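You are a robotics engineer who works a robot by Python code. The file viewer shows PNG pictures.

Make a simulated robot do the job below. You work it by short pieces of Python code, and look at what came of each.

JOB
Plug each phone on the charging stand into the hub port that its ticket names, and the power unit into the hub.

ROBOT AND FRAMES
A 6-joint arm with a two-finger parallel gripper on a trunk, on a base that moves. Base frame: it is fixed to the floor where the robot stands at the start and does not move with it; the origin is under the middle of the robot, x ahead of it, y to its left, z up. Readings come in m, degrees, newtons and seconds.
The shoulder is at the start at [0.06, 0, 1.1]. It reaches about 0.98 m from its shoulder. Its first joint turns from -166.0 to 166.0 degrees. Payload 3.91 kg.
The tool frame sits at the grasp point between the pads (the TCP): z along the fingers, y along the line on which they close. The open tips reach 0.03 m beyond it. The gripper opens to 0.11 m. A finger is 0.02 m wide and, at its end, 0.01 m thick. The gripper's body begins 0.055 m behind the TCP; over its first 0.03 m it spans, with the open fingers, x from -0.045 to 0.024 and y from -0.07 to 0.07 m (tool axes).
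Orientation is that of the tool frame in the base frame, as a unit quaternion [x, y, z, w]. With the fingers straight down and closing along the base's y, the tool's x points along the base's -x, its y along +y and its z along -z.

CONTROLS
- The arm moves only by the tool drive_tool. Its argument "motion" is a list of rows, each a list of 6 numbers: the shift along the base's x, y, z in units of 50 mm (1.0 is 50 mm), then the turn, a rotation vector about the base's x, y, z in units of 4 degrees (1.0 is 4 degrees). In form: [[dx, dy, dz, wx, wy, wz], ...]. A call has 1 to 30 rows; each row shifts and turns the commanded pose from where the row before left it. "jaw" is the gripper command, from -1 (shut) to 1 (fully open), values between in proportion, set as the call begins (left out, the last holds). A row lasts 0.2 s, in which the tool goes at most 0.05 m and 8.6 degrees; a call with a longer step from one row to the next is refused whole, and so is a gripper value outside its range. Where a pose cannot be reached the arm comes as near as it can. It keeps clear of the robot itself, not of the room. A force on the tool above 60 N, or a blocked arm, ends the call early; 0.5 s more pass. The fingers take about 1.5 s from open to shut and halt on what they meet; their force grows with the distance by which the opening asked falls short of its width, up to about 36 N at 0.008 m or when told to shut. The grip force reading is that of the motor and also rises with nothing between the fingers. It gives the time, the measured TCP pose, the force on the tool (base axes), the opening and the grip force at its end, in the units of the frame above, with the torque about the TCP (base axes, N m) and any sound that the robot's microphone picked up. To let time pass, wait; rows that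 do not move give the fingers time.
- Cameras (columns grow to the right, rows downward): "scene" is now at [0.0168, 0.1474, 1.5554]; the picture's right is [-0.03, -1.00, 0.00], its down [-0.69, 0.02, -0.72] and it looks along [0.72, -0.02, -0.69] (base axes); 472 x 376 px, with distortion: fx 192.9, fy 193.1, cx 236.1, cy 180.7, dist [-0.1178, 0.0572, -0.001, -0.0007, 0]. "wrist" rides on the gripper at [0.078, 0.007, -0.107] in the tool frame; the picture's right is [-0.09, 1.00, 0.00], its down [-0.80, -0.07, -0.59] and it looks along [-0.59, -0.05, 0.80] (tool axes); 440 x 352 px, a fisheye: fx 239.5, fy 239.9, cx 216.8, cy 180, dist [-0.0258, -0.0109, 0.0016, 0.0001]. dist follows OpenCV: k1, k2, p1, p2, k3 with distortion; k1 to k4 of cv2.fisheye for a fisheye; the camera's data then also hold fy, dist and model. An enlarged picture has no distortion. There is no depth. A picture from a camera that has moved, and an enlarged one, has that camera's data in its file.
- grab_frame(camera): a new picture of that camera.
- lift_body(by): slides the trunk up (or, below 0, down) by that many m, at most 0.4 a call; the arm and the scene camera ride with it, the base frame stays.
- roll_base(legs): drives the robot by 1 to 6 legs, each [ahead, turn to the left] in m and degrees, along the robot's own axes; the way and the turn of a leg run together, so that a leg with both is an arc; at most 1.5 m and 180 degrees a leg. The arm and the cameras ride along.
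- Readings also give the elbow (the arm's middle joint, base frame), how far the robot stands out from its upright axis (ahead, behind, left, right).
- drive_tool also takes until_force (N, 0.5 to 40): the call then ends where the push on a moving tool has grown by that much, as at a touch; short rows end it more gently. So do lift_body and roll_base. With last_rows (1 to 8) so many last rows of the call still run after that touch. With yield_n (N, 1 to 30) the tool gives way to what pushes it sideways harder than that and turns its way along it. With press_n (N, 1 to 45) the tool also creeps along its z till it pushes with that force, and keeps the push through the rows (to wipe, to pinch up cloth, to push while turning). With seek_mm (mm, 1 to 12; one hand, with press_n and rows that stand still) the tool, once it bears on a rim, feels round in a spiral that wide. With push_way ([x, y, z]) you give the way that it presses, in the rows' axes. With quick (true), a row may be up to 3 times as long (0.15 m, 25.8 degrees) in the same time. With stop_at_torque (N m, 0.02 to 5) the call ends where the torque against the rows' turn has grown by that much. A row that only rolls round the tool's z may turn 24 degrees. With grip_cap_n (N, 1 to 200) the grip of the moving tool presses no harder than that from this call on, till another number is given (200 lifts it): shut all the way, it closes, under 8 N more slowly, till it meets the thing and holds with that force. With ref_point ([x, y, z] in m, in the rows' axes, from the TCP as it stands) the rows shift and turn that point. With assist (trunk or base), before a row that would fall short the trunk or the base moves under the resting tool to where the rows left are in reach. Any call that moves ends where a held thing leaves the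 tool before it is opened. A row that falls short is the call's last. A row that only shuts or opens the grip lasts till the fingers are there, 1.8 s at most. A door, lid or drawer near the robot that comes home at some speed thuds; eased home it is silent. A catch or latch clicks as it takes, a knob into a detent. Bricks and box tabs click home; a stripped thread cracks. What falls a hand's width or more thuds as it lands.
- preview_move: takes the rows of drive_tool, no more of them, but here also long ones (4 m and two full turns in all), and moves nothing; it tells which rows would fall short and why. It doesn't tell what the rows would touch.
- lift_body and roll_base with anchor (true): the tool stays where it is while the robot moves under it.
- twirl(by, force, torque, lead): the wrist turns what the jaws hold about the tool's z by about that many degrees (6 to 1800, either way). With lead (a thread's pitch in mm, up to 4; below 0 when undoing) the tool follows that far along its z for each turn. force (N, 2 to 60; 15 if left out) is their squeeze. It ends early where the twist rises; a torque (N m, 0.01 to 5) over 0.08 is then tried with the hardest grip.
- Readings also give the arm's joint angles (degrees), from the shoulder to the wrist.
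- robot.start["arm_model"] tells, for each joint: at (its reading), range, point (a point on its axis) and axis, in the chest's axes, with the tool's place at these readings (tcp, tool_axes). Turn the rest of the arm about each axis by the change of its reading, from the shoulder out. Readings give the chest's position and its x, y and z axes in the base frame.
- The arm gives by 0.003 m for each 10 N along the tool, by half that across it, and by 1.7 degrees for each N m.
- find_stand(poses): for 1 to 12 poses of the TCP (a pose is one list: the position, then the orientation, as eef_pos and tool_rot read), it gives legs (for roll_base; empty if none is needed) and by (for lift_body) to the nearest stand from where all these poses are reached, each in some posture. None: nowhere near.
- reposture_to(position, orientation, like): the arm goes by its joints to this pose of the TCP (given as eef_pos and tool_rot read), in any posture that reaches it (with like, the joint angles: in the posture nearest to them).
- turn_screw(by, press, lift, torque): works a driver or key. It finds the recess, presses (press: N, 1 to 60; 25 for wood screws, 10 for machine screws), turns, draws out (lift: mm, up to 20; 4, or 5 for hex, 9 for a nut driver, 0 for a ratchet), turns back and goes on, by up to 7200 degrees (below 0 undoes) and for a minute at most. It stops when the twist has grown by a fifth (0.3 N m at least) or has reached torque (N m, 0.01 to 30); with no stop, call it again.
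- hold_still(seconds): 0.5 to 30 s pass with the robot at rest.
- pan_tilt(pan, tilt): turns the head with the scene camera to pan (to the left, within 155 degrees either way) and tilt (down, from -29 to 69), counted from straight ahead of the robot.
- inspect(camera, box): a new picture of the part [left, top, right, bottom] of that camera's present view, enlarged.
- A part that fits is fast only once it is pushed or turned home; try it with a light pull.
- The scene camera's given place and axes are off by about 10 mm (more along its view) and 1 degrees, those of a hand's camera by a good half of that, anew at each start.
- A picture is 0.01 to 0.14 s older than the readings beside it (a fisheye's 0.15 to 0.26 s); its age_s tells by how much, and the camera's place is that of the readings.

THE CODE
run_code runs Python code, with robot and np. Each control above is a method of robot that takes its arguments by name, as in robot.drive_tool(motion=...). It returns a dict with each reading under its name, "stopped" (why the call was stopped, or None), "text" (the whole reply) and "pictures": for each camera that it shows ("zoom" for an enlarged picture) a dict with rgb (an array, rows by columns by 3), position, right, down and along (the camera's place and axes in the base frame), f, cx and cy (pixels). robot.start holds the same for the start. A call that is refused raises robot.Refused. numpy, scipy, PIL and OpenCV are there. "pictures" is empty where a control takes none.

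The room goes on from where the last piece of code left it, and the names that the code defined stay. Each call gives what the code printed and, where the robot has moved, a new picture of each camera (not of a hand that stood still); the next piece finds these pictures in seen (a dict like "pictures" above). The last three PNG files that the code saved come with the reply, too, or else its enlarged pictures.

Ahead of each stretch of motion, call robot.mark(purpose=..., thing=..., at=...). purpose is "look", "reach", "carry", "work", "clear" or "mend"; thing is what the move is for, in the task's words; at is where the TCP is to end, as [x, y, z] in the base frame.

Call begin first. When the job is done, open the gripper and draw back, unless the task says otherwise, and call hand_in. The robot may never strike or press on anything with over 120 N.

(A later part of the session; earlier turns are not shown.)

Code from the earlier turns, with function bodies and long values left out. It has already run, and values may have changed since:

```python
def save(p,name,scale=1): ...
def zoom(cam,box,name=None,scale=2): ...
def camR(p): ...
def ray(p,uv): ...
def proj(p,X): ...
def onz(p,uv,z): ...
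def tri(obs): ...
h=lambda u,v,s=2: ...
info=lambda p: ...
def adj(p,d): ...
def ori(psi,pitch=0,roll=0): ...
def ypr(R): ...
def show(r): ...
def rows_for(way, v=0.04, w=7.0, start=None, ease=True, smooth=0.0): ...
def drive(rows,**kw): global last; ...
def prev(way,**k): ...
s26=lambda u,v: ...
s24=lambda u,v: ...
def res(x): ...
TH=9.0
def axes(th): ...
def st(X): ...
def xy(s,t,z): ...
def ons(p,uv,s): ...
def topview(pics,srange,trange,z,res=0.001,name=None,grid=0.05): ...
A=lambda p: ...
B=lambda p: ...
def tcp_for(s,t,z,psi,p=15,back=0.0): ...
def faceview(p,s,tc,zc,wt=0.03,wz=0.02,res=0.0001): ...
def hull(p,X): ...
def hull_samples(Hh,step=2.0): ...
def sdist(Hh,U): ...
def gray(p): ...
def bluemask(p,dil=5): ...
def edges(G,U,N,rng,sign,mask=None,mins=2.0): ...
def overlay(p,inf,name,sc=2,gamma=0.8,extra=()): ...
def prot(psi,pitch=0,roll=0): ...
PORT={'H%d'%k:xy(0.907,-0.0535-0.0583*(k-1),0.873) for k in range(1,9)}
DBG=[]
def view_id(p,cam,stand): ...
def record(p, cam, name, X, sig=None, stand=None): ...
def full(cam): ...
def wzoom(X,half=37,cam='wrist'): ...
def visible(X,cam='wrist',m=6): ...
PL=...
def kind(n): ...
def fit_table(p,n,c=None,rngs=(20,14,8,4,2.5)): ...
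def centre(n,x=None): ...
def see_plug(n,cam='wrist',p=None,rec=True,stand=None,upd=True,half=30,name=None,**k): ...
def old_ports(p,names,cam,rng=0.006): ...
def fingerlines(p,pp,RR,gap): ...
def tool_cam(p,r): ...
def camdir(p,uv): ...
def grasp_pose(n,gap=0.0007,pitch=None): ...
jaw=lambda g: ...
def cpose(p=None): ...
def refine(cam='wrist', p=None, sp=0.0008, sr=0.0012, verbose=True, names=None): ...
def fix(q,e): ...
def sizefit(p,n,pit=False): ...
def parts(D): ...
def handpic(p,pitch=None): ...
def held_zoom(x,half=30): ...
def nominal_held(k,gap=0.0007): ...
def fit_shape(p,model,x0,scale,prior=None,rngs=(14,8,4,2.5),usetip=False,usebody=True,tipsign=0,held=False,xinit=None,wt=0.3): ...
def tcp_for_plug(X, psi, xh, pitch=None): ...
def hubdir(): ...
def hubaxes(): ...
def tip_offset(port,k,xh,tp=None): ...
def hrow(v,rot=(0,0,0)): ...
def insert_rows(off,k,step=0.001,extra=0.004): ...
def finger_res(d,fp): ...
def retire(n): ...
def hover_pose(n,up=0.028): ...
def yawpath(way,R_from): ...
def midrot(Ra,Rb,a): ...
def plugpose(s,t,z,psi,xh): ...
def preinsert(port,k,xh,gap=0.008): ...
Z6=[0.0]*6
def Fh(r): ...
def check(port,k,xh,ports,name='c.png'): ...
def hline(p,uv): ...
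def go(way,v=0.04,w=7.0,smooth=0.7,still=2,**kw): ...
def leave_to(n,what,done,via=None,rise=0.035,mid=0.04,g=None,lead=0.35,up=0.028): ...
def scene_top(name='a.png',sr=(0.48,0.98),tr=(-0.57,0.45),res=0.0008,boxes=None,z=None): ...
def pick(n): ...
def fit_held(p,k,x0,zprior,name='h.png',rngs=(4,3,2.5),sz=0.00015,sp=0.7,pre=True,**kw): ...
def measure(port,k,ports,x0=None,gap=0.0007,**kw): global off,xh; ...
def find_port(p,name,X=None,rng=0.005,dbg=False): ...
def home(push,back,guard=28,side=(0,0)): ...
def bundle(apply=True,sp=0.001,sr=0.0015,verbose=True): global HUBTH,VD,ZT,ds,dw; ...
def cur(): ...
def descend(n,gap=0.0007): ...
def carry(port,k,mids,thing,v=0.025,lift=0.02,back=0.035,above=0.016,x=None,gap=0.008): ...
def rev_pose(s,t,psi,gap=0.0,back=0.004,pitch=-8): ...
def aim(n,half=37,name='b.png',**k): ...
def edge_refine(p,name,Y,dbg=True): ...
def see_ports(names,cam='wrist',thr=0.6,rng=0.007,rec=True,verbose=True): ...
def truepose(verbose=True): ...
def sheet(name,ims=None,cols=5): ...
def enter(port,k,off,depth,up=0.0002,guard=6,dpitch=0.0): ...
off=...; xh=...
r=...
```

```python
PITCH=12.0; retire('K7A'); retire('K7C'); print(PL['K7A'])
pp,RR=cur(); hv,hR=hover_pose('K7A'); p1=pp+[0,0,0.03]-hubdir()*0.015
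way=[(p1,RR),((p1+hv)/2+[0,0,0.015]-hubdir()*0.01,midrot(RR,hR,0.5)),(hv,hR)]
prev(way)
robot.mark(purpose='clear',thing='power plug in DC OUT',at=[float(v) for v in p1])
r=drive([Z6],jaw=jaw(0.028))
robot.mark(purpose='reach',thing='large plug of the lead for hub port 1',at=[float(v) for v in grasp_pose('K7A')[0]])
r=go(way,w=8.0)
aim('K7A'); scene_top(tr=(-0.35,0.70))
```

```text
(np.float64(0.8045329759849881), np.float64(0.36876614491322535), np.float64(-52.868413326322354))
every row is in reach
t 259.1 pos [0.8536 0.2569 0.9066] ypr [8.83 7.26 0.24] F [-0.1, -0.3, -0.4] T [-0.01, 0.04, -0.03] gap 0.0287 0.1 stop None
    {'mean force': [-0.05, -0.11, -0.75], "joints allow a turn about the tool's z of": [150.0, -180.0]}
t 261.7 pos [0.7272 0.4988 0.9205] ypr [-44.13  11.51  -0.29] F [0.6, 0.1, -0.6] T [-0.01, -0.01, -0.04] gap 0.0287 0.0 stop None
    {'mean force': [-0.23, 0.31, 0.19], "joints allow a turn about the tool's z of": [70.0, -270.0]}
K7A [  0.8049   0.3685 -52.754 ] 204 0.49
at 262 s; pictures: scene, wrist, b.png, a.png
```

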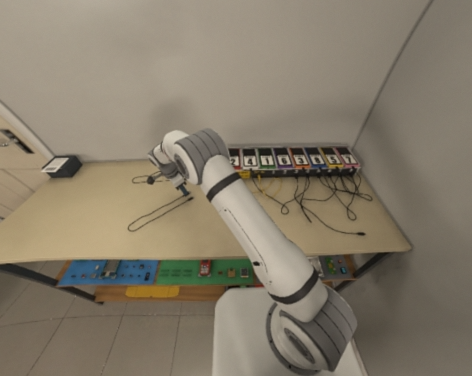

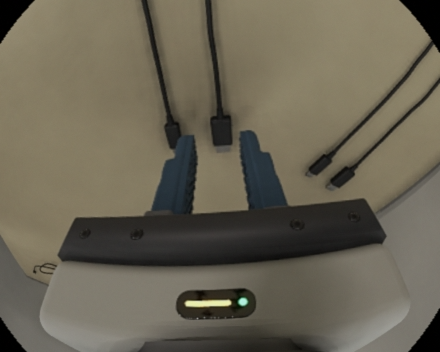

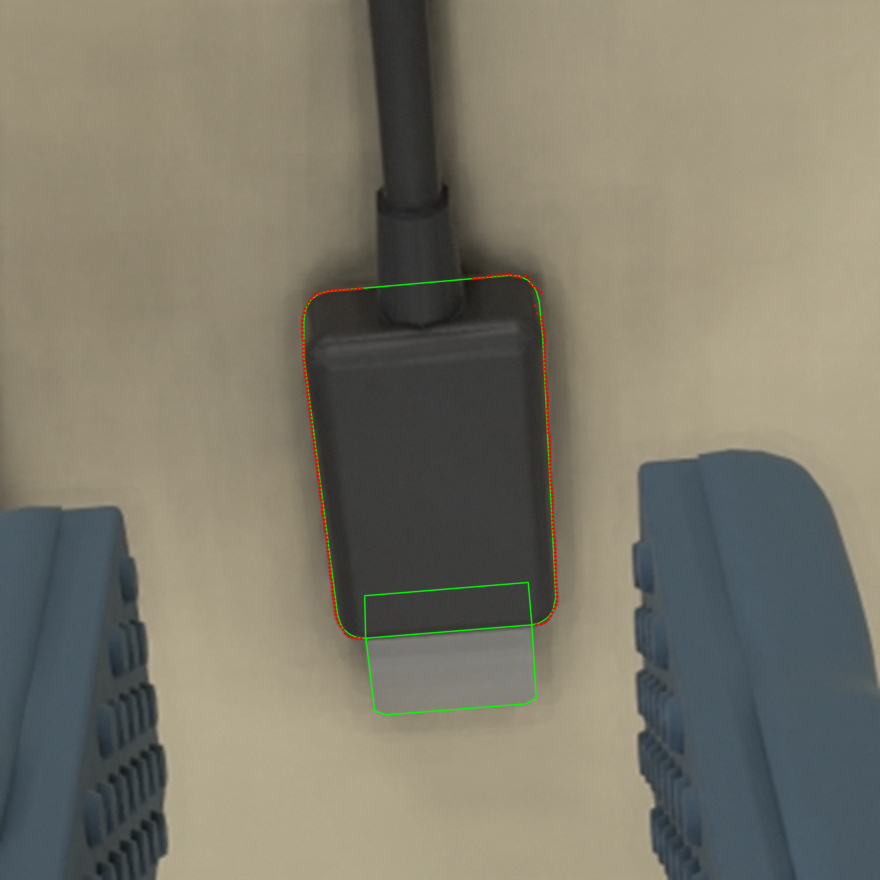

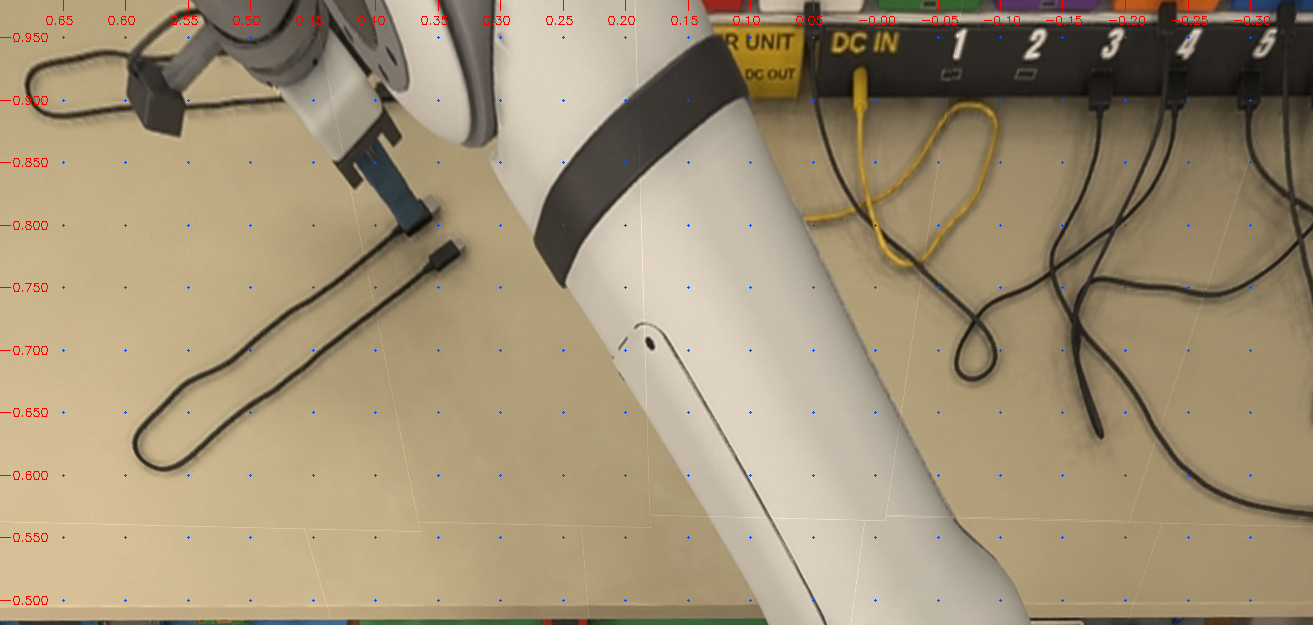

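```python
r=pick('K7A')
if 0.0135<r['finger_gap']<0.0165:
    r=carry('H1','A',[(0.795,0.25,0.895,-75),(0.775,0.06,0.92,-55),(0.80,-0.045,0.915,-8)],'large plug to hub port 1',gap=0.009,back=0.025,above=0.016,v=0.022,lift=0.015)
    measure('H1','A',['H1','H2','P1','P3','P4'])
    xf=fit_held(held_zoom(xh),'A',xh,xh[2],None,sz=0.003,pre=False)
```

```text
t 265.0 pos [0.731  0.4958 0.8921] ypr [-43.65  11.74   0.  ] F [-0.2, -0.6, 0.0] T [-0.04, -0.04, -0.02] gap 0.0287 0.0 stop None
    {"joints allow a turn about the tool's z of": [70.0, -270.0], 'a touch in row 13; it went on from row 17': ''}
height over touch (mm): cam 1.84 reading 0.19
t 265.8 pos [0.7311 0.4959 0.8919] ypr [-43.65  11.74   0.  ] F [0.4, 0.8, 1.0] T [-0.01, -0.02, -0.02] gap 0.0149 36.1 stop None
    {'mean force': [-0.21, 0.05, 0.02], "joints allow a turn about the tool's z of": [70.0, -270.0]}
t 271.9 pos [0.8615 0.0813 0.9094] ypr [ 8.72 12.47  0.43] F [0.0, -0.2, 0.5] T [-0.02, -0.01, -0.02] gap 0.0149 35.8 stop None
    {'mean force': [-0.06, -0.14, -0.24], "joints allow a turn about the tool's z of": [170.0, -160.0]}
H1 [0.03 0.06] 0.85; H2 [ 0.03 -0.  ] 0.89; 
held [ 20.54  -0.17 -28.13] [ 0.03 -0.26 -0.09] 210 0.2
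view fix [-0.58  0.46  0.36 -1.   -0.14  1.01] res [ 0.  -0.3 -0.   0.4]
tip rel port (fwd,left,up) mm [-9.57  0.29  1.62] ypr [-0.21  0.07  0.16]
held [ 20.68  -0.17 -28.27] [ 0.02 -0.17 -0.09] 208 0.16
at 272 s; pictures: scene, wrist, a.png, b.png
```

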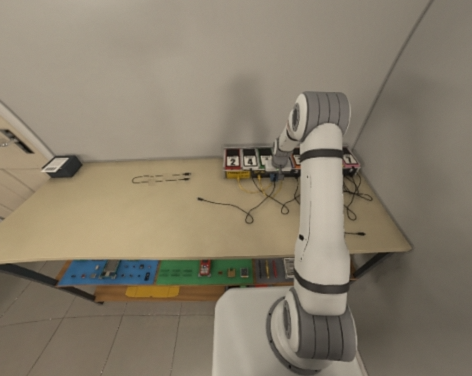

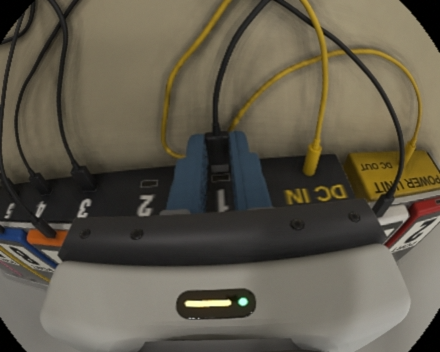

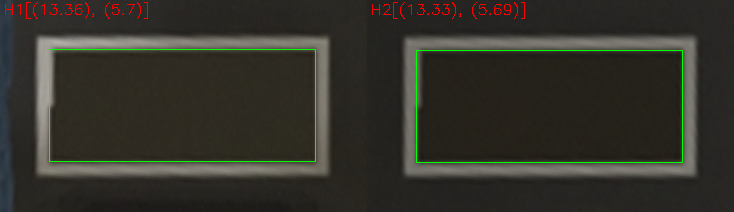

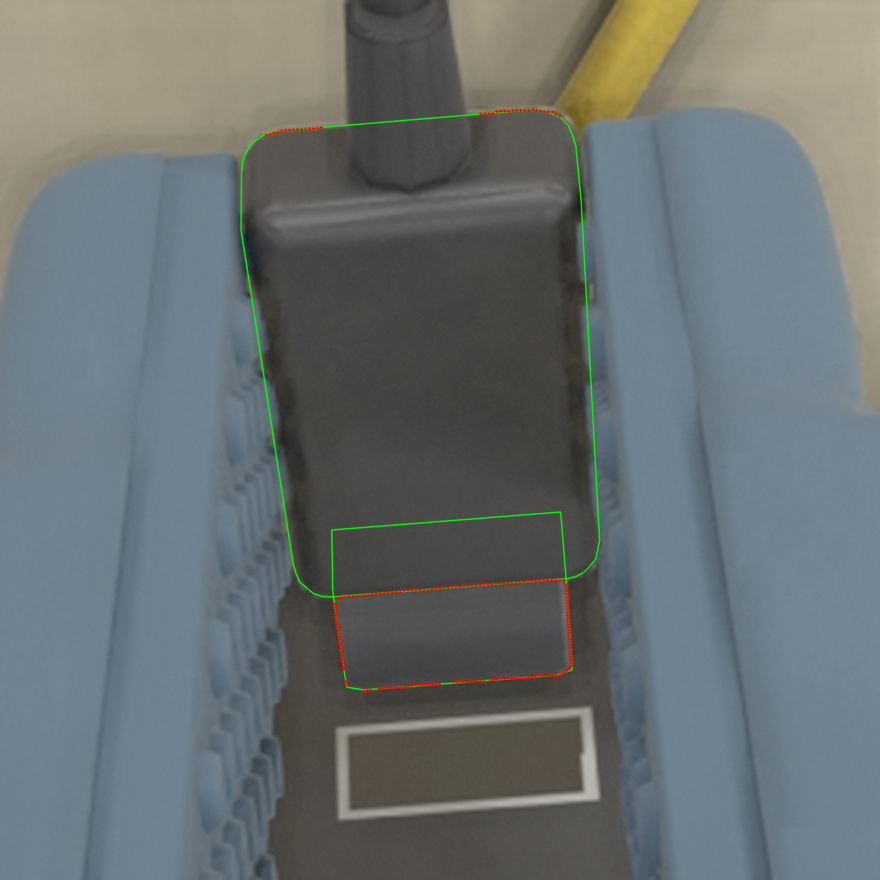

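```python
r=enter('H1','A',off,0.004,guard=11,up=0.0)
if not r['stopped']:
    r=home(0.011,0.0074)
check('H1','A',xh,['H2','P1','P4'])
scene_top(tr=(-0.35,0.70))
```

```text
t 273.8 pos [0.8741 0.0823 0.9062] ypr [ 8.63 12.23  0.23] F [-4.2, -0.5, 0.3] T [-0.01, 0.11, -0.04] gap 0.0149 36.4 stop None
    {"joints allow a turn about the tool's z of": [170.0, -160.0]}
  F [-4.2  0.2  0.3]
t 276.9 pos [0.8793 0.0834 0.907 ] ypr [ 8.75 12.45  0.2 ] F [3.4, 0.7, 1.1] T [-0.02, -0.1, 0.05] gap 0.0149 36.0 stop None
    {'mean force': [1.88, 0.09, 0.32], "joints allow a turn about the tool's z of": [170.0, -160.0], 'heard': 'snap'}
  F [ 1.9 -0.2  0.3] heard snap

view fix [ 0.26 -0.28  0.38 -0.09 -0.14 -0.04] res [-0.  0.]
tip rel port (fwd,left,up) mm [10.01 -0.43 -0.69] ypr [-0.12  0.27  0.09]
at 277 s; pictures: scene, wrist, c.png, a.png
```

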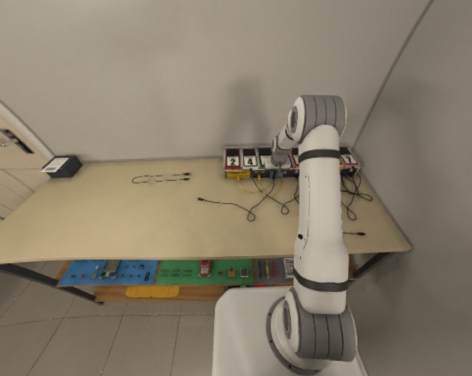

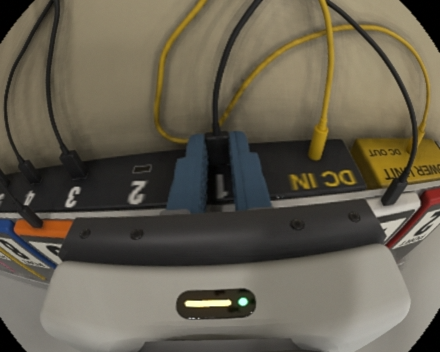

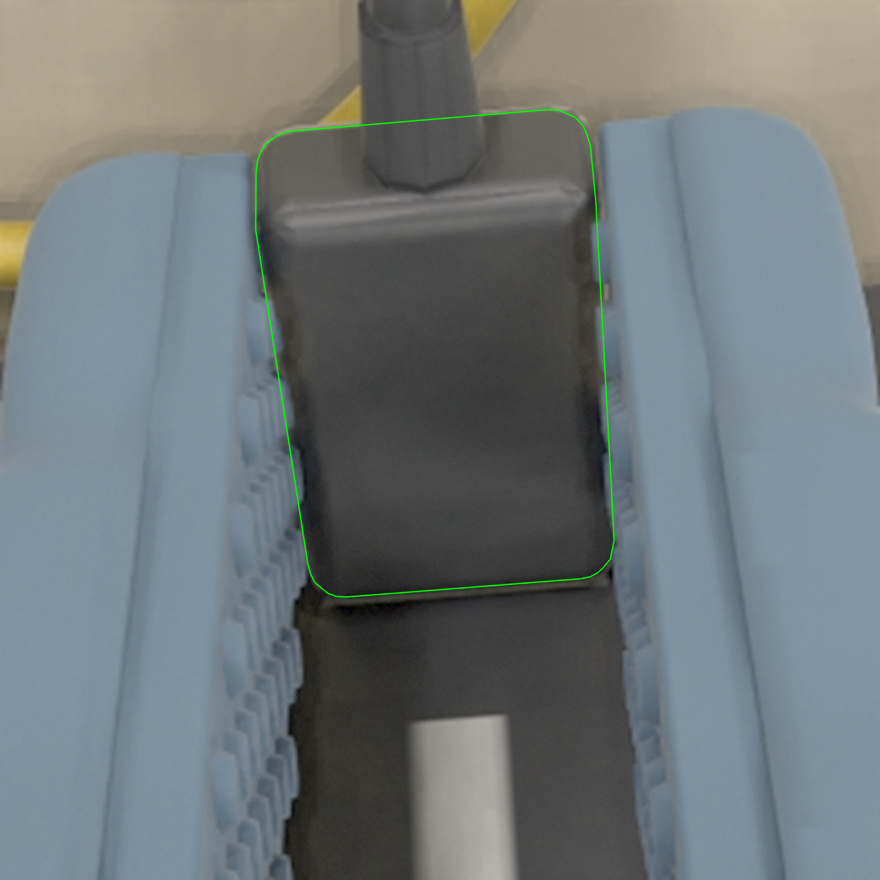

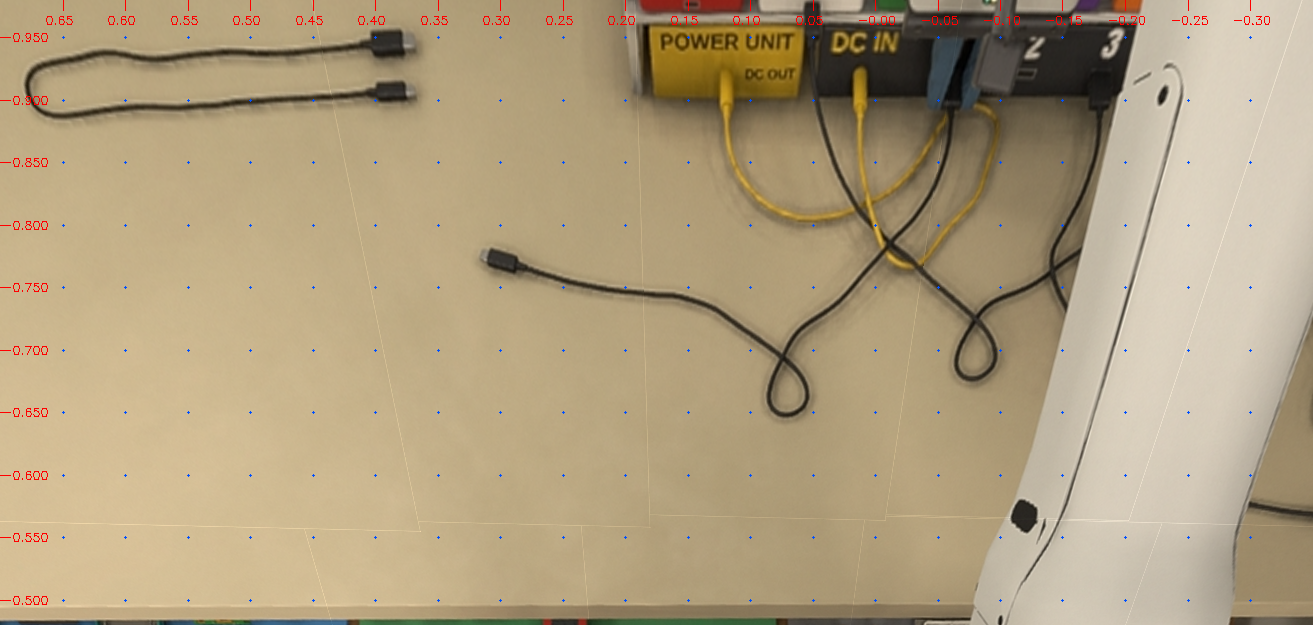

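```python
PL['K7C']=(0.771,0.299,72); x=see_plug('K7C','scene',half=30,rec=False,upd=False,rngs=(10,8,4,2.5)); PL['K7C']=tuple(x); DBG.clear()
pp,RR=cur(); hv,hR=hover_pose('K7C')
r=leave_to('K7C','small plug of the port 1 lead, for the green phone','large plug in hub port 1',rise=0.06,via=[((pp+hv)/2+[0,0,0.07]-hubdir()*0.02,midrot(RR,hR,0.45))])
if r: aim('K7C')
```

```text
K7C [ 0.7708  0.2979 73.4285] 30 0.15
t 277.7 pos [0.8794 0.0832 0.9075] ypr [ 8.74 11.99  0.24] F [0.6, -0.4, 0.4] T [0.01, 0.01, 0.03] gap 0.0237 0.1 stop None
    {'mean force': [0.95, -0.08, 0.17], "joints allow a turn about the tool's z of": [170.0, -160.0]}
t 280.9 pos [0.7127 0.3991 0.9208] ypr [82.77 12.14 -0.29] F [0.0, -0.1, -0.3] T [0.0, -0.01, 0.02] gap 0.0237 0.0 stop None
    {'mean force': [0.31, 0.35, -0.09], "joints allow a turn about the tool's z of": [230.0, -110.0]}
[-27.8, 40.9, 0.0, 98.5, 15.8, 32.9, -58.4]
K7C [ 0.7721  0.2968 73.4534] 172 0.29
at 281 s; pictures: scene, wrist, b.png
```

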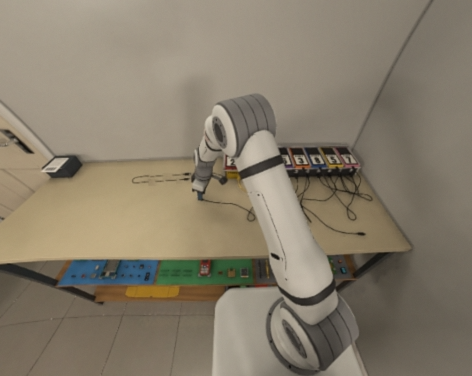

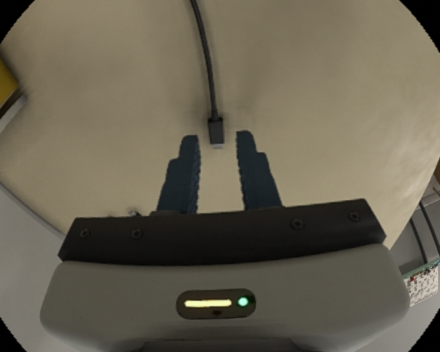

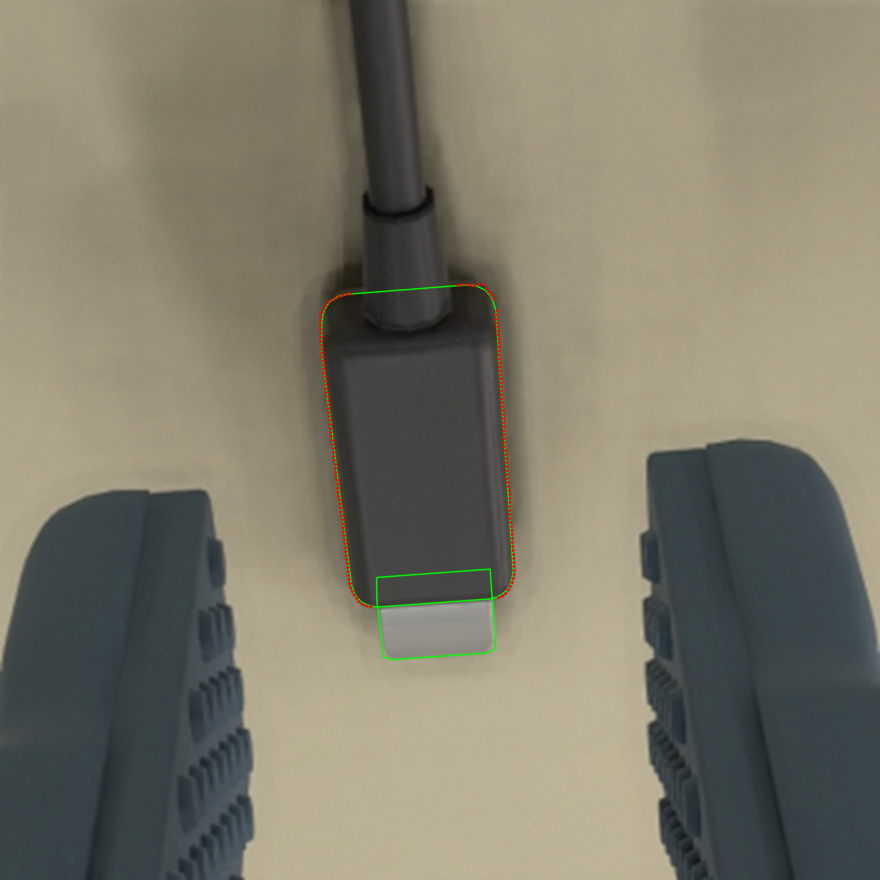

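```python
r=pick('K7C')
if 0.0095<r['finger_gap']<0.0125:
    r=carry('P3','C',[(0.76,0.19,0.925,40),(0.775,0.0,0.945,0)],'small plug to the green phone (ticket 1)',gap=0.009,back=0.03,above=0.006,v=0.028)
    measure('P3','C',['H2','P1','P3','P4'])
    xf=fit_held(held_zoom(xh),'C',xh,xh[2],None,sz=0.003,pre=False)
```

```text
t 284.6 pos [0.7146 0.4053 0.8923] ypr [82.06 12.11  0.27] F [0.3, -0.4, -0.1] T [-0.01, 0.04, -0.01] gap 0.0237 0.2 stop None
    {"joints allow a turn about the tool's z of": [230.0, -110.0], 'a touch in row 13; it went on from row 17': ''}
height over touch (mm): cam 0.15 reading 0.39
t 285.4 pos [0.7148 0.4053 0.892 ] ypr [82.06 12.11  0.27] F [0.0, 0.5, -0.4] T [0.02, -0.01, -0.01] gap 0.0107 36.2 stop None
    {'mean force': [-0.4, 0.4, 0.24], "joints allow a turn about the tool's z of": [230.0, -110.0]}
t 289.6 pos [0.8606 0.1088 0.958 ] ypr [ 9.27 12.06 -0.4 ] F [0.4, -0.3, -1.0] T [0.0, 0.04, 0.03] gap 0.0107 36.0 stop None
    {'mean force': [-0.34, -0.13, 0.11], "joints allow a turn about the tool's z of": [170.0, -170.0]}
H2 [-0.03 -0.06] 0.91; P1 [ 0.04 -0.03] 0.94; P3 [ 0.02 -0.05] 0.87; P4 [ 0.03 -0.07] 0.89; 
held [ 20.51  -0.13 -28.62] [-0.   -0.16 -0.05] 125 0.28
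view fix [-0.25  0.23 -1.15 -0.72  0.35  0.25] res [ 0.4 -0.2 -0.2 -0.1  0.1 -0.  -0.4  0.3]
tip rel port (fwd,left,up) mm [-8.18 -0.14 -0.49] ypr [ 0.01 -0.15 -0.46]
held [ 20.43  -0.11 -28.54] [-0.01 -0.2  -0.04] 127 0.28
at 290 s; pictures: scene, wrist, a.png, b.png
```

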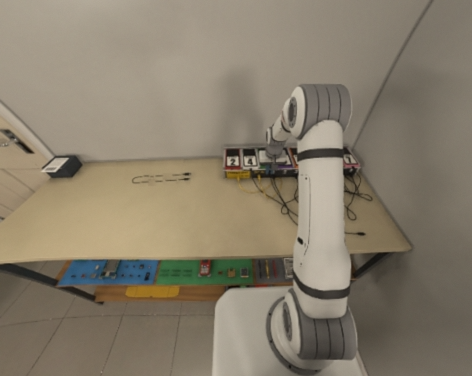

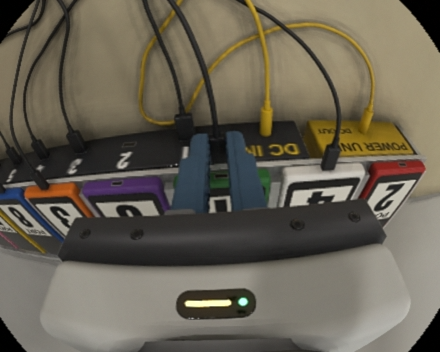

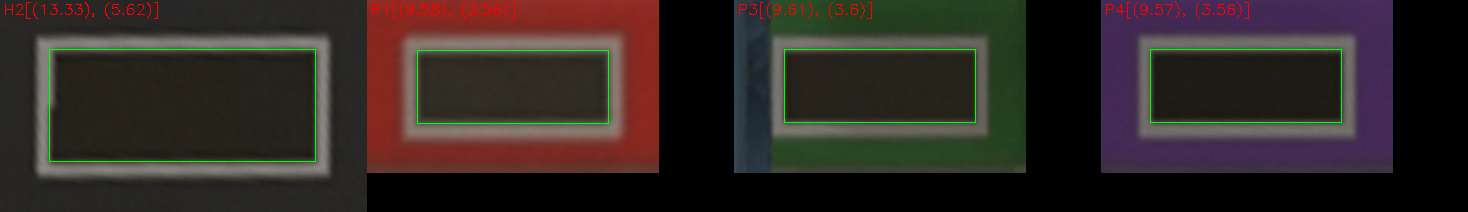

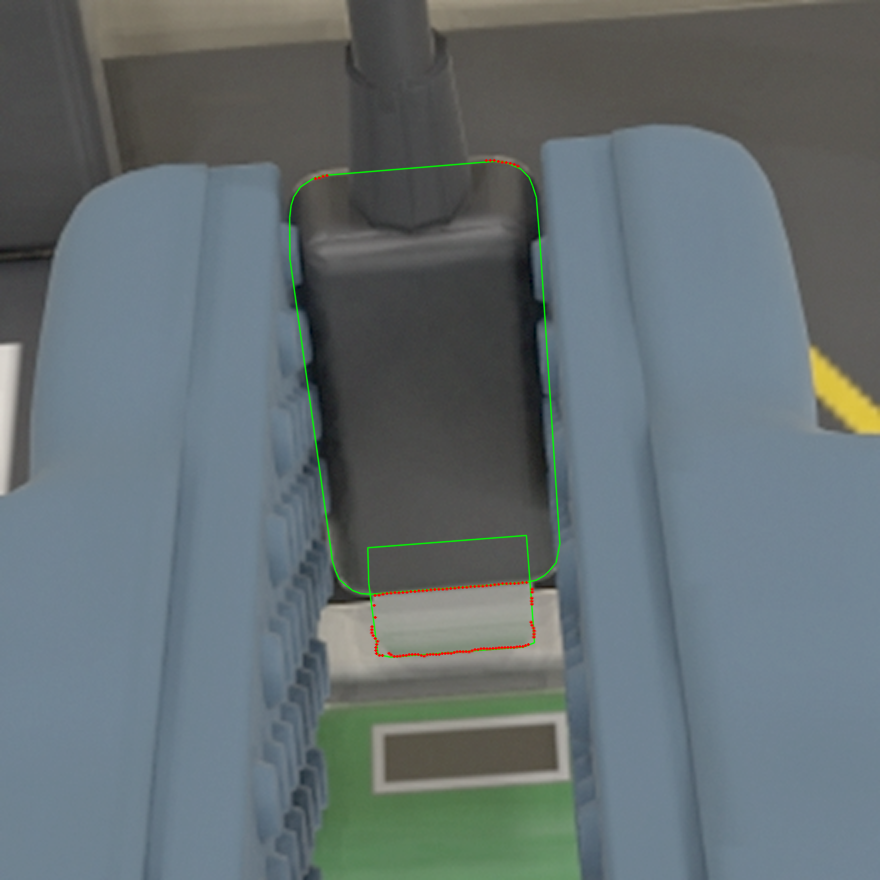

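```python
off[1]+=0.00015
r=enter('P3','C',off,0.003,guard=9,up=-0.0001)
if not r['stopped']:
    r=home(0.010,0.0074,guard=20)
check('P3','C',xh,['H2','P1','P4'])
scene_top(tr=(-0.35,0.70))
x=see_plug('K8C','scene',half=30,rec=False,upd=False,rngs=(10,8,4,2.5)); PL['K8C']=tuple(x)
x=see_plug('K8A','scene',half=30,rec=False,upd=False,rngs=(10,8,4,2.5)); PL['K8A']=tuple(x); DBG.clear()
PS=[grasp_pose('K8A'),grasp_pose('K8C'),grasp_pose('K5C'),preinsert('H2','A',nominal_held('A')),preinsert('P1','C',nominal_held('C')),preinsert('P4','C',nominal_held('C'))]
for sb,tb in [(0.2,-0.02),(0.21,0.10),(0.205,0.15),(0.2,0.2)]:
    sh=xy(sb+0.06,tb,1.1); print(sb,tb,[round(float(np.linalg.norm(p-R.apply([0,0,0.205])-sh)),3) for p,R in PS])
print(robot.find_stand(poses=[[float(v) for v in np.r_[p,R.as_quat()]] for p,R in PS])['text'])
```

```text
t 291.2 pos [0.8708 0.1112 0.958 ] ypr [ 9.14 11.71 -0.36] F [-3.5, -0.8, -1.0] T [-0.04, 0.13, 0.01] gap 0.0107 35.7 stop None
    {"joints allow a turn about the tool's z of": [170.0, -170.0]}
  F [-3.6 -0.2 -1. ]
t 294.2 pos [0.8739 0.1112 0.958 ] ypr [ 9.16 11.95 -0.38] F [-0.7, 0.3, -1.5] T [-0.01, 0.05, 0.04] gap 0.0107 36.1 stop None
    {'mean force': [0.49, -0.02, -1.2], "joints allow a turn about the tool's z of": [170.0, -170.0], 'heard': 'snap'}
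  F [ 0.5 -0.1 -1.2] heard snap

view fix [-0.15 -0.21  0.15  0.08 -0.41  0.53] res [ 0.3  0.1 -0.  -0.1 -0.3 -0. ]
tip rel port (fwd,left,up) mm [ 5.75 -0.2   0.81] ypr [ 0.02 -0.06 -0.4 ]
K8C [  0.9059   0.3864 -87.6097] 28 0.03
K8A [  0.9437   0.3892 -87.136 ] 31 0.16
0.2 -0.02 [0.822, 0.79, 0.431, 0.57, 0.591, 0.576]
0.21 0.1 [0.752, 0.718, 0.515, 0.592, 0.56, 0.597]
0.205 0.15 [0.736, 0.7, 0.559, 0.617, 0.563, 0.621]
0.2 0.2 [0.722, 0.686, 0.605, 0.644, 0.57, 0.649]
legs: [[0.0, -90.0], [-0.225, 0.0], [0.0, 90.0]]
by: 0.0
at 294 s; pictures: scene, wrist, c.png, a.png
```

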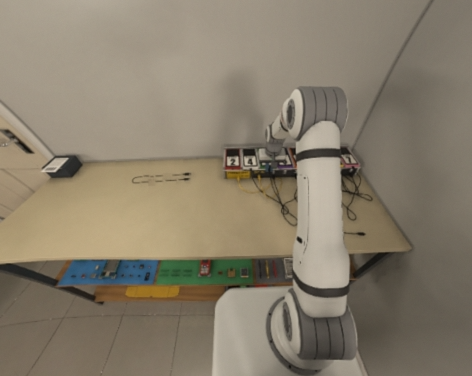

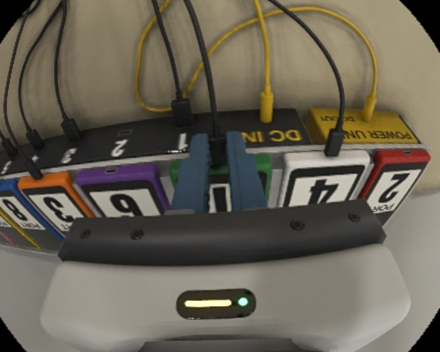

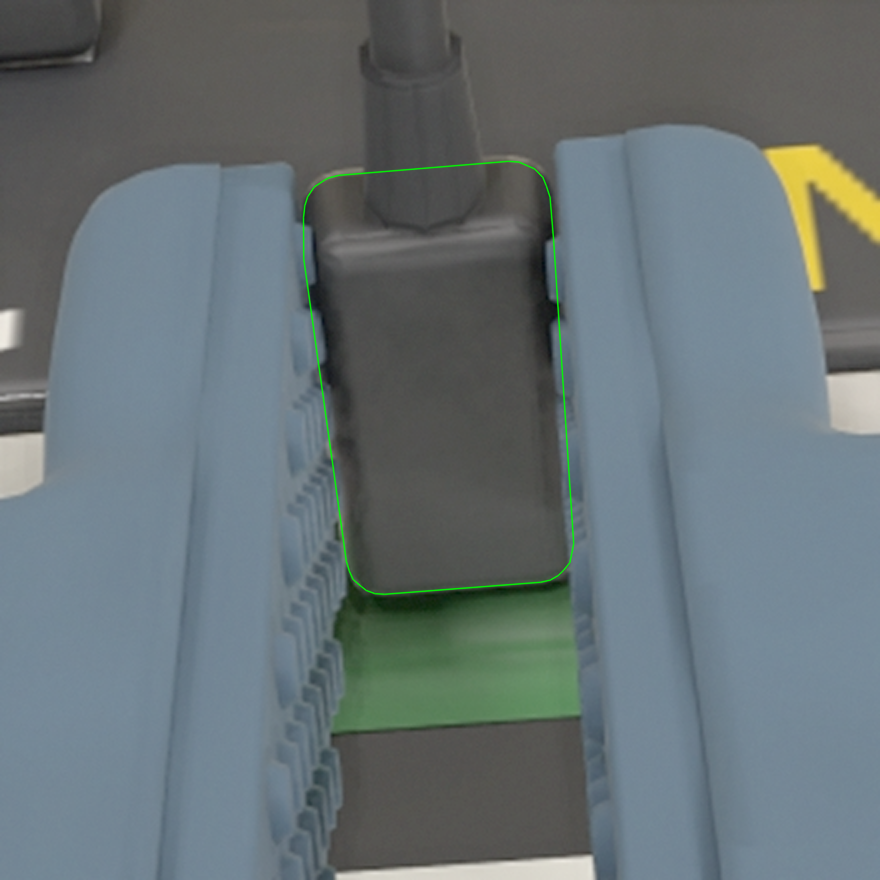

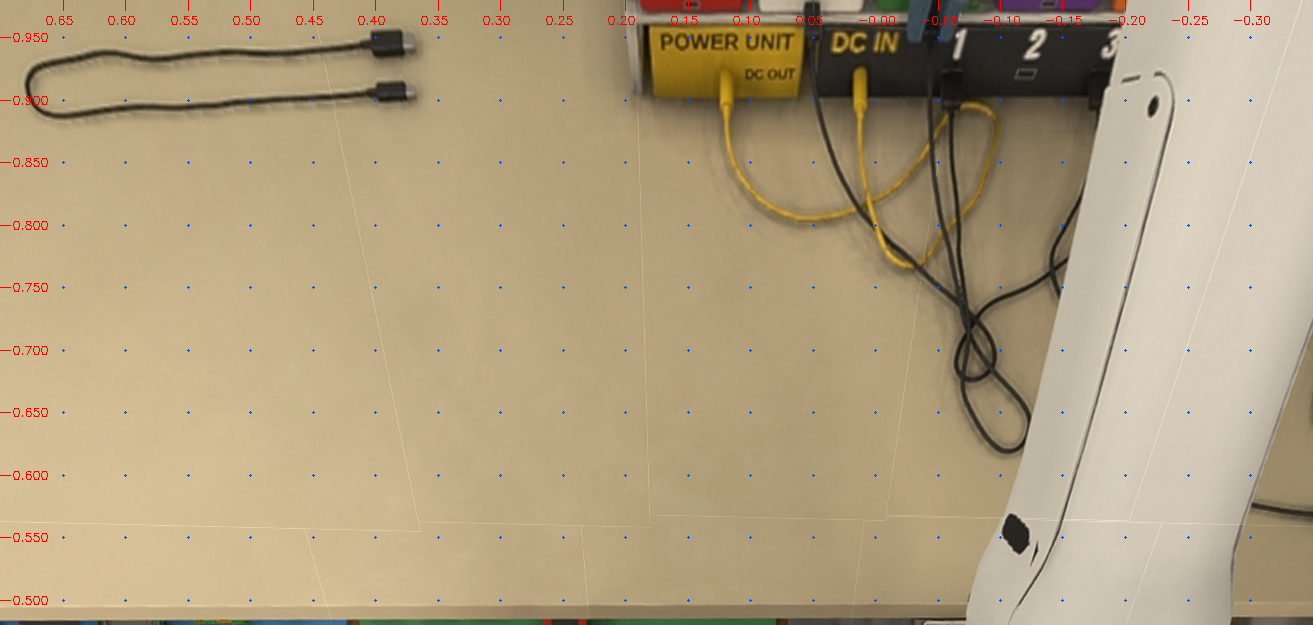

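```python
pp,RR=cur(); p1=pp+[0,0,0.03]-hubdir()*0.012; tgt=xy(0.70,0.20,1.03)
robot.mark(purpose='clear',thing='small plug in the green phone',at=[float(v) for v in tgt])
r=drive([Z6],jaw=jaw(0.024))
r=go([(p1,RR),(tgt,ori(TH-50,12))],still=0)
robot.mark(purpose='reach',thing='small plug of the last lead, for the red phone',at=[float(v) for v in tgt])
last=robot.roll_base(legs=[[-0.2,0.0],[0.145,80.0],[0.145,-80.0]],anchor=True); show(last); print(last['text'])
print(st(np.array(last['chest position'])))
```

```text
t 295.0 pos [0.8751 0.1121 0.9593] ypr [ 9.15 11.83 -0.37] F [0.1, 0.2, 0.2] T [-0.03, 0.0, 0.03] gap 0.0239 0.1 stop None
    {'mean force': [0.26, -0.13, -0.82], "joints allow a turn about the tool's z of": [170.0, -170.0]}
t 297.6 pos [0.66   0.3076 1.0271] ypr [-41.25  11.86   0.42] F [-0.5, -0.5, 0.5] T [0.03, 0.03, 0.02] gap 0.0239 0.1 stop None
    {"joints allow a turn about the tool's z of": [80.0, -260.0]}
t 325.3 pos [0.6613 0.3082 1.0279] ypr [-41.36  11.97   0.47] F [0.8, -0.3, 0.5] T [-0.01, 0.0, 0.02] gap 0.0239 0.1 stop None
time: 325.3
eef_pos: [0.6613, 0.3082, 1.0279]
tool_rot: [0.351, 0.931, -0.033, 0.099]
contact_force: [0.8, -0.3, 0.5]
torque: [-0.01, 0.0, 0.02]
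finger_gap: 0.0239
grip_force: 0.1
joint angles: [-11.2, 15.2, 0.0, 122.3, -17.1, 37.9, 75.7]
elbow: [0.3698, 0.2349, 1.4755]
trunk travel left (down, up): [-0.525, 0.085]
robot x, y, heading: [0.1771, 0.1762, 10.3]
stands out: [0.55, 0.26, 0.263, 0.263]
chest position: [0.1777, 0.172, 1.0996]
chest axes: [[0.9842, 0.1769, -0.0001], [-0.1769, 0.9842, -0.0001], [0.0001, 0.0001, 1.0]]
head pan, tilt: [-1.6, 43.6]
[0.2024 0.1421 1.0996]
at 325 s; pictures: scene, wrist
```

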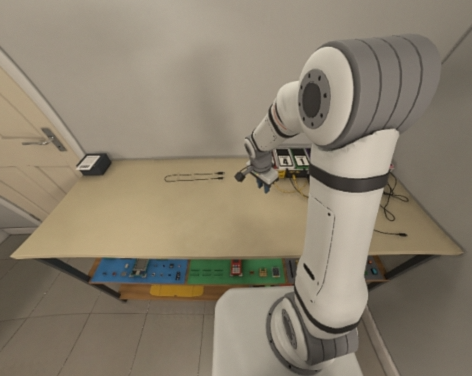

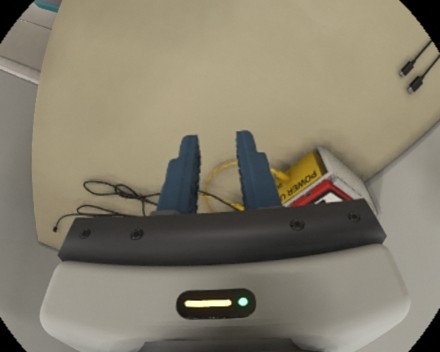

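```python
STAND=2; retire('K8A'); retire('K8C')
x=see_plug('K8C','scene',half=30,rec=False,upd=False,rngs=(10,8,4,2.5)); x2=see_plug('K8A','scene',half=30,rec=False,upd=False,rngs=(10,8,4,2.5)); DBG.clear()
hv,hR=hover_pose('K8C'); way=[(hv,hR)]; prev(way)
robot.mark(purpose='reach',thing='small plug of the last lead, for the red phone',at=[float(v) for v in grasp_pose('K8C')[0]])
r=go(way); aim('K8C')
```

```text
K8C [  0.9057   0.3861 -86.2861] 28 0.04
K8A [  0.9436   0.389  -87.0914] 30 0.07
every row is in reach
t 328.0 pos [0.8309 0.5384 0.9221] ypr [-78.4   12.13  -0.17] F [0.0, 0.2, 0.0] T [0.01, -0.02, -0.01] gap 0.0239 0.0 stop None
    {'mean force': [-0.12, 0.31, 0.32], "joints allow a turn about the tool's z of": [50.0, -290.0]}
K8C [  0.9061   0.3864 -87.1641] 172 0.19
at 328 s; pictures: scene, wrist, b.png
```

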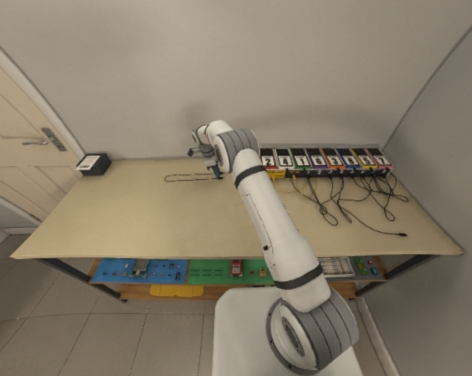

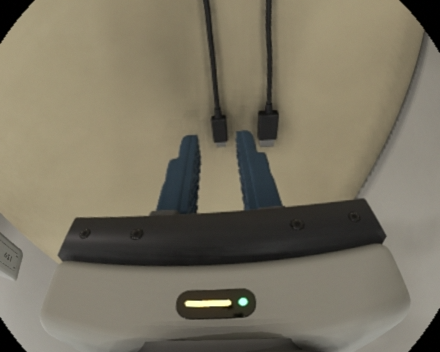

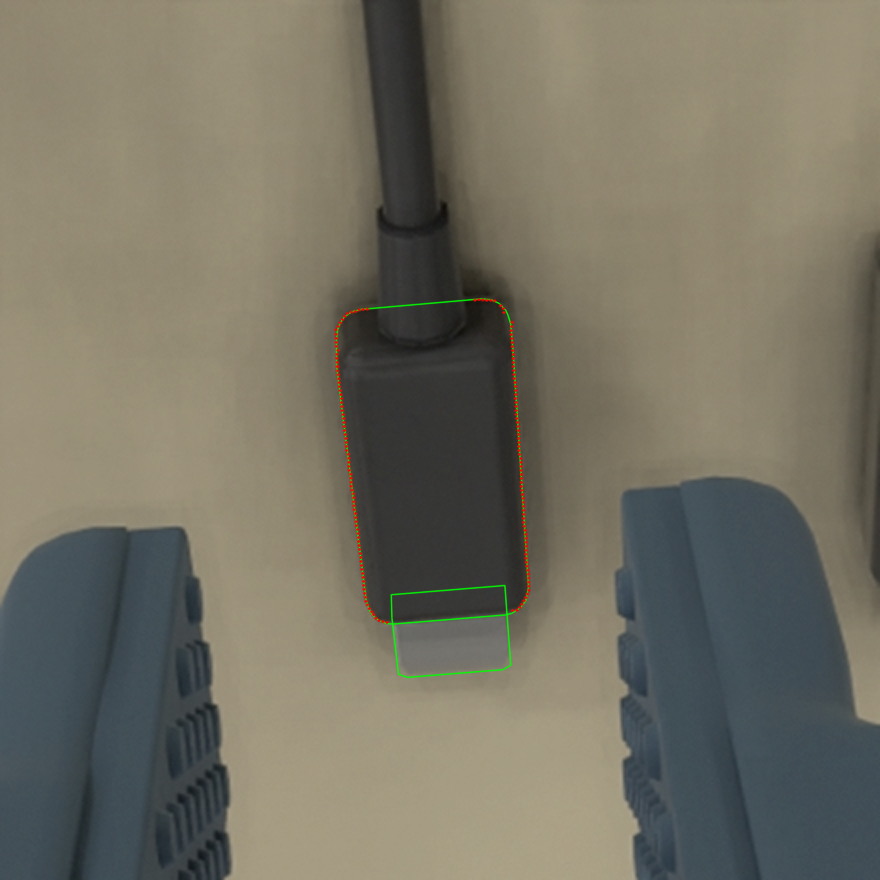

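```python
r=pick('K8C')
if 0.0095<r['finger_gap']<0.0125:
    r=carry('P1','C',[(0.855,0.28,0.915,-55),(0.835,0.17,0.935,-10)],'small plug to the red phone (ticket 2)',gap=0.009,back=0.025,above=0.004)
    measure('P1','C',['H2','P1','P4'])
    xf=fit_held(held_zoom(xh),'C',xh,xh[2],None,sz=0.003,pre=False)
```

```text
t 331.2 pos [0.8331 0.5332 0.8924] ypr [-78.51  12.17   0.16] F [-0.1, -0.5, -0.2] T [-0.01, 0.01, 0.02] gap 0.0239 0.0 stop None
    {"joints allow a turn about the tool's z of": [50.0, -290.0], 'a touch in row 12; it went on from row 17': ''}
height over touch (mm): cam 0.84 reading 0.49
t 332.0 pos [0.8316 0.5343 0.8924] ypr [-78.51  12.17   0.16] F [0.4, 0.4, -0.2] T [-0.05, 0.01, 0.02] gap 0.0109 35.2 stop None
    {'mean force': [-0.03, -0.04, 0.15], "joints allow a turn about the tool's z of": [50.0, -290.0]}
t 335.7 pos [0.8328 0.2784 0.9577] ypr [ 8.88 11.74  0.01] F [-0.5, 0.4, -0.2] T [0.03, 0.02, 0.0] gap 0.0109 36.1 stop None
    {'mean force': [0.25, 0.06, -0.11], "joints allow a turn about the tool's z of": [170.0, -170.0]}
H2 [0.11 0.01] 0.92; P1 [-0.39 -0.03] 0.84; 
held [ 20.85  -0.28 -28.62] [-0.04  0.07  0.01] 94 0.3
view fix [-0.7  -0.72 -0.36 -0.85  0.05  0.23] res [-0.   0.1 -0.  -0.1]
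tip rel port (fwd,left,up) mm [-7.5  -1.31 -0.01] ypr [-0.23 -0.2  -0.2 ]
held [ 20.6   -0.23 -28.36] [-0.02 -0.03 -0.04] 106 0.27
at 336 s; pictures: scene, wrist, a.png, b.png
```

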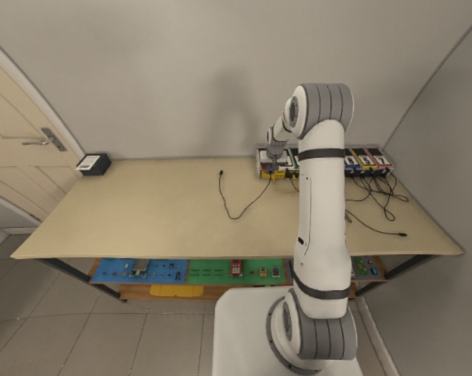

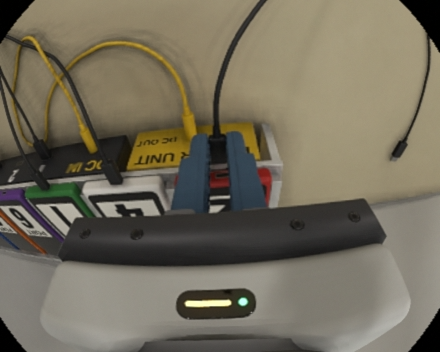

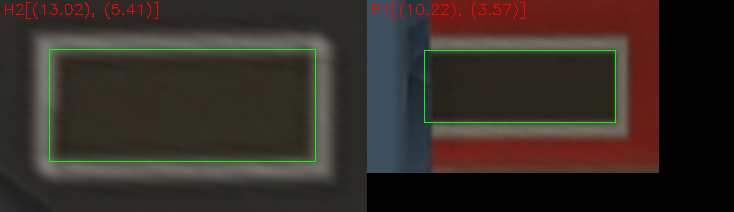

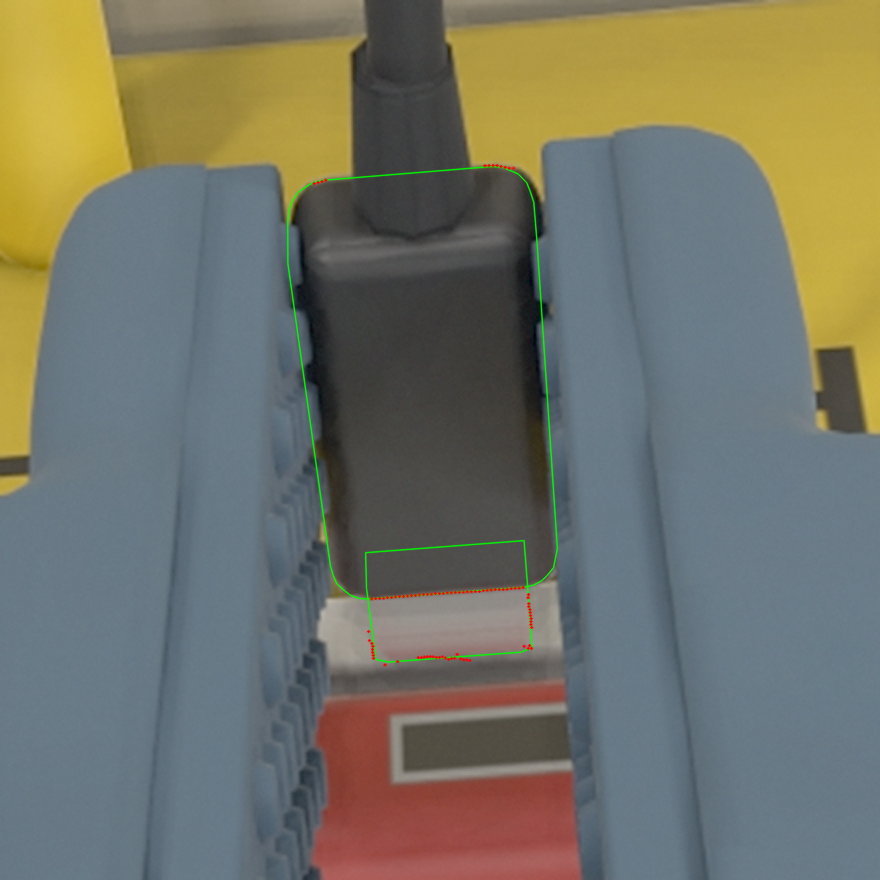

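```python
import inspect as _i
print(off, xh, cur())
print(PL); print(PORT)
```

```text
[-0.0075 -0.0013 -0.    ] [ 0.0209 -0.0003 -0.0286 -0.0374  0.0703  0.0064] (array([0.8336, 0.2788, 0.958 ]), Rotation.from_matrix(array([[-0.9672, -0.1549,  0.2014],
                            [-0.1522,  0.9879,  0.0288],
                            [-0.2034, -0.0028, -0.9791]])))
{'K1A': (np.float64(0.5457253098159345), np.float64(-0.2175693014526213), np.float64(83.75061016600053)), 'K1C': (np.float64(0.5831481295743426), np.float64(-0.21967781974457679), np.float64(96.74826173394824)), 'K2A': (np.float64(0.8201039669077154), np.float64(-0.20589758002903838), np.float64(58.55780334343633)), 'K2C': (np.float64(0.8492051150935866), np.float64(-0.23337800004149956), np.float64(65.85243601137137)), 'K3A': (np.float64(0.6757620304369378), np.float64(-0.20908376524524902), np.float64(130.48347229248415)), 'K3C': (np.float64(0.7037801139738705), np.float64(-0.18240375828497282), np.float64(137.06705644251255)), 'K4A': (np.float64(0.7862116767531642), np.float64(-0.07243218386476233), np.float64(-13.86007288230783)), 'K4C': (np.float64(0.7736937417568738), np.float64(-0.10510210488218324), np.float64(-24.98366576714379)), 'K5A': (np.float64(0.6785720185237907), np.float64(0.058450966988098534), np.float64(-62.21438131544547)), 'K5C': (0.565, -0.37, -95), 'K6A': (np.float64(0.7265379324948509), np.float64(0.23064599507034672), np.float64(86.23336723975184)), 'K6C': (np.float64(0.7653295527268674), np.float64(0.22829649287607331), np.float64(87.38206951878081)), 'K7A': (np.float64(0.8049446728641549), np.float64(0.3684962193038684), np.float64(-52.753997847258965)), 'K7C': (np.float64(0.7720776748869348), np.float64(0.29681315922843127), np.float64(73.453370077541)), 'K8A': (np.float64(0.943650059593214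), np.float64(0.38924247974868187), np.float64(-87.1360241744719)), 'K8C': (np.float64(0.9060893231994653), np.float64(0.3863710168896396), np.float64(-87.1641151472472)), 'Y1': (np.float64(0.8563852967500512), np.float64(0.31917087308404035), np.float64(81.64692721418785)), 'Y2': (np.float64(0.8929896903025671), np.float64(0.31014846819947156), np.float64(80.3123173137131))}
{'H1': array([0.9002, 0.0865, 0.8804]), 'H2': array([0.9093, 0.0292, 0.8804]), 'H3': array([ 0.9185, -0.0281,  0.8804]), 'H4': array([ 0.9277, -0.0853,  0.8804]), 'H5': array([ 0.9369, -0.1426,  0.8804]), 'H6': array([ 0.9461, -0.1999,  0.8804]), 'H7': array([ 0.9553, -0.2571,  0.8804]), 'H8': array([ 0.9645, -0.3144,  0.8804]), 'P1': array([0.8682, 0.2849, 0.9294]), 'P2': array([0.8818, 0.2   , 0.9294]), 'P3': array([0.8955, 0.1151, 0.9294]), 'P4': array([0.9091, 0.0301, 0.9294]), 'P5': array([ 0.9227, -0.0547,  0.9294]), 'P6': array([ 0.9363, -0.1396,  0.9294]), 'P7': array([ 0.95  , -0.2245,  0.9294]), 'P8': array([ 0.9636, -0.3096,  0.9294]), 'DCI': array([0.8889, 0.1566, 0.8805]), 'DCO': array([0.8724, 0.2593, 0.8804])}
at 336 s; pictures: none, as the robot has not moved
```

```python
off[1]+=0.0003
r=enter('P1','C',off,0.003,guard=9,up=-0.0001)
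```

```text
t 337.4 pos [0.8434 0.2811 0.9571] ypr [ 8.88 11.39 -0.08] F [-3.7, 0.4, -0.9] T [0.02, 0.11, 0.03] gap 0.0109 36.0 stop None
    {"joints allow a turn about the tool's z of": [170.0, -170.0]}
  F [-3.6  1.  -0.9]
at 338 s; pictures: scene, wrist
```

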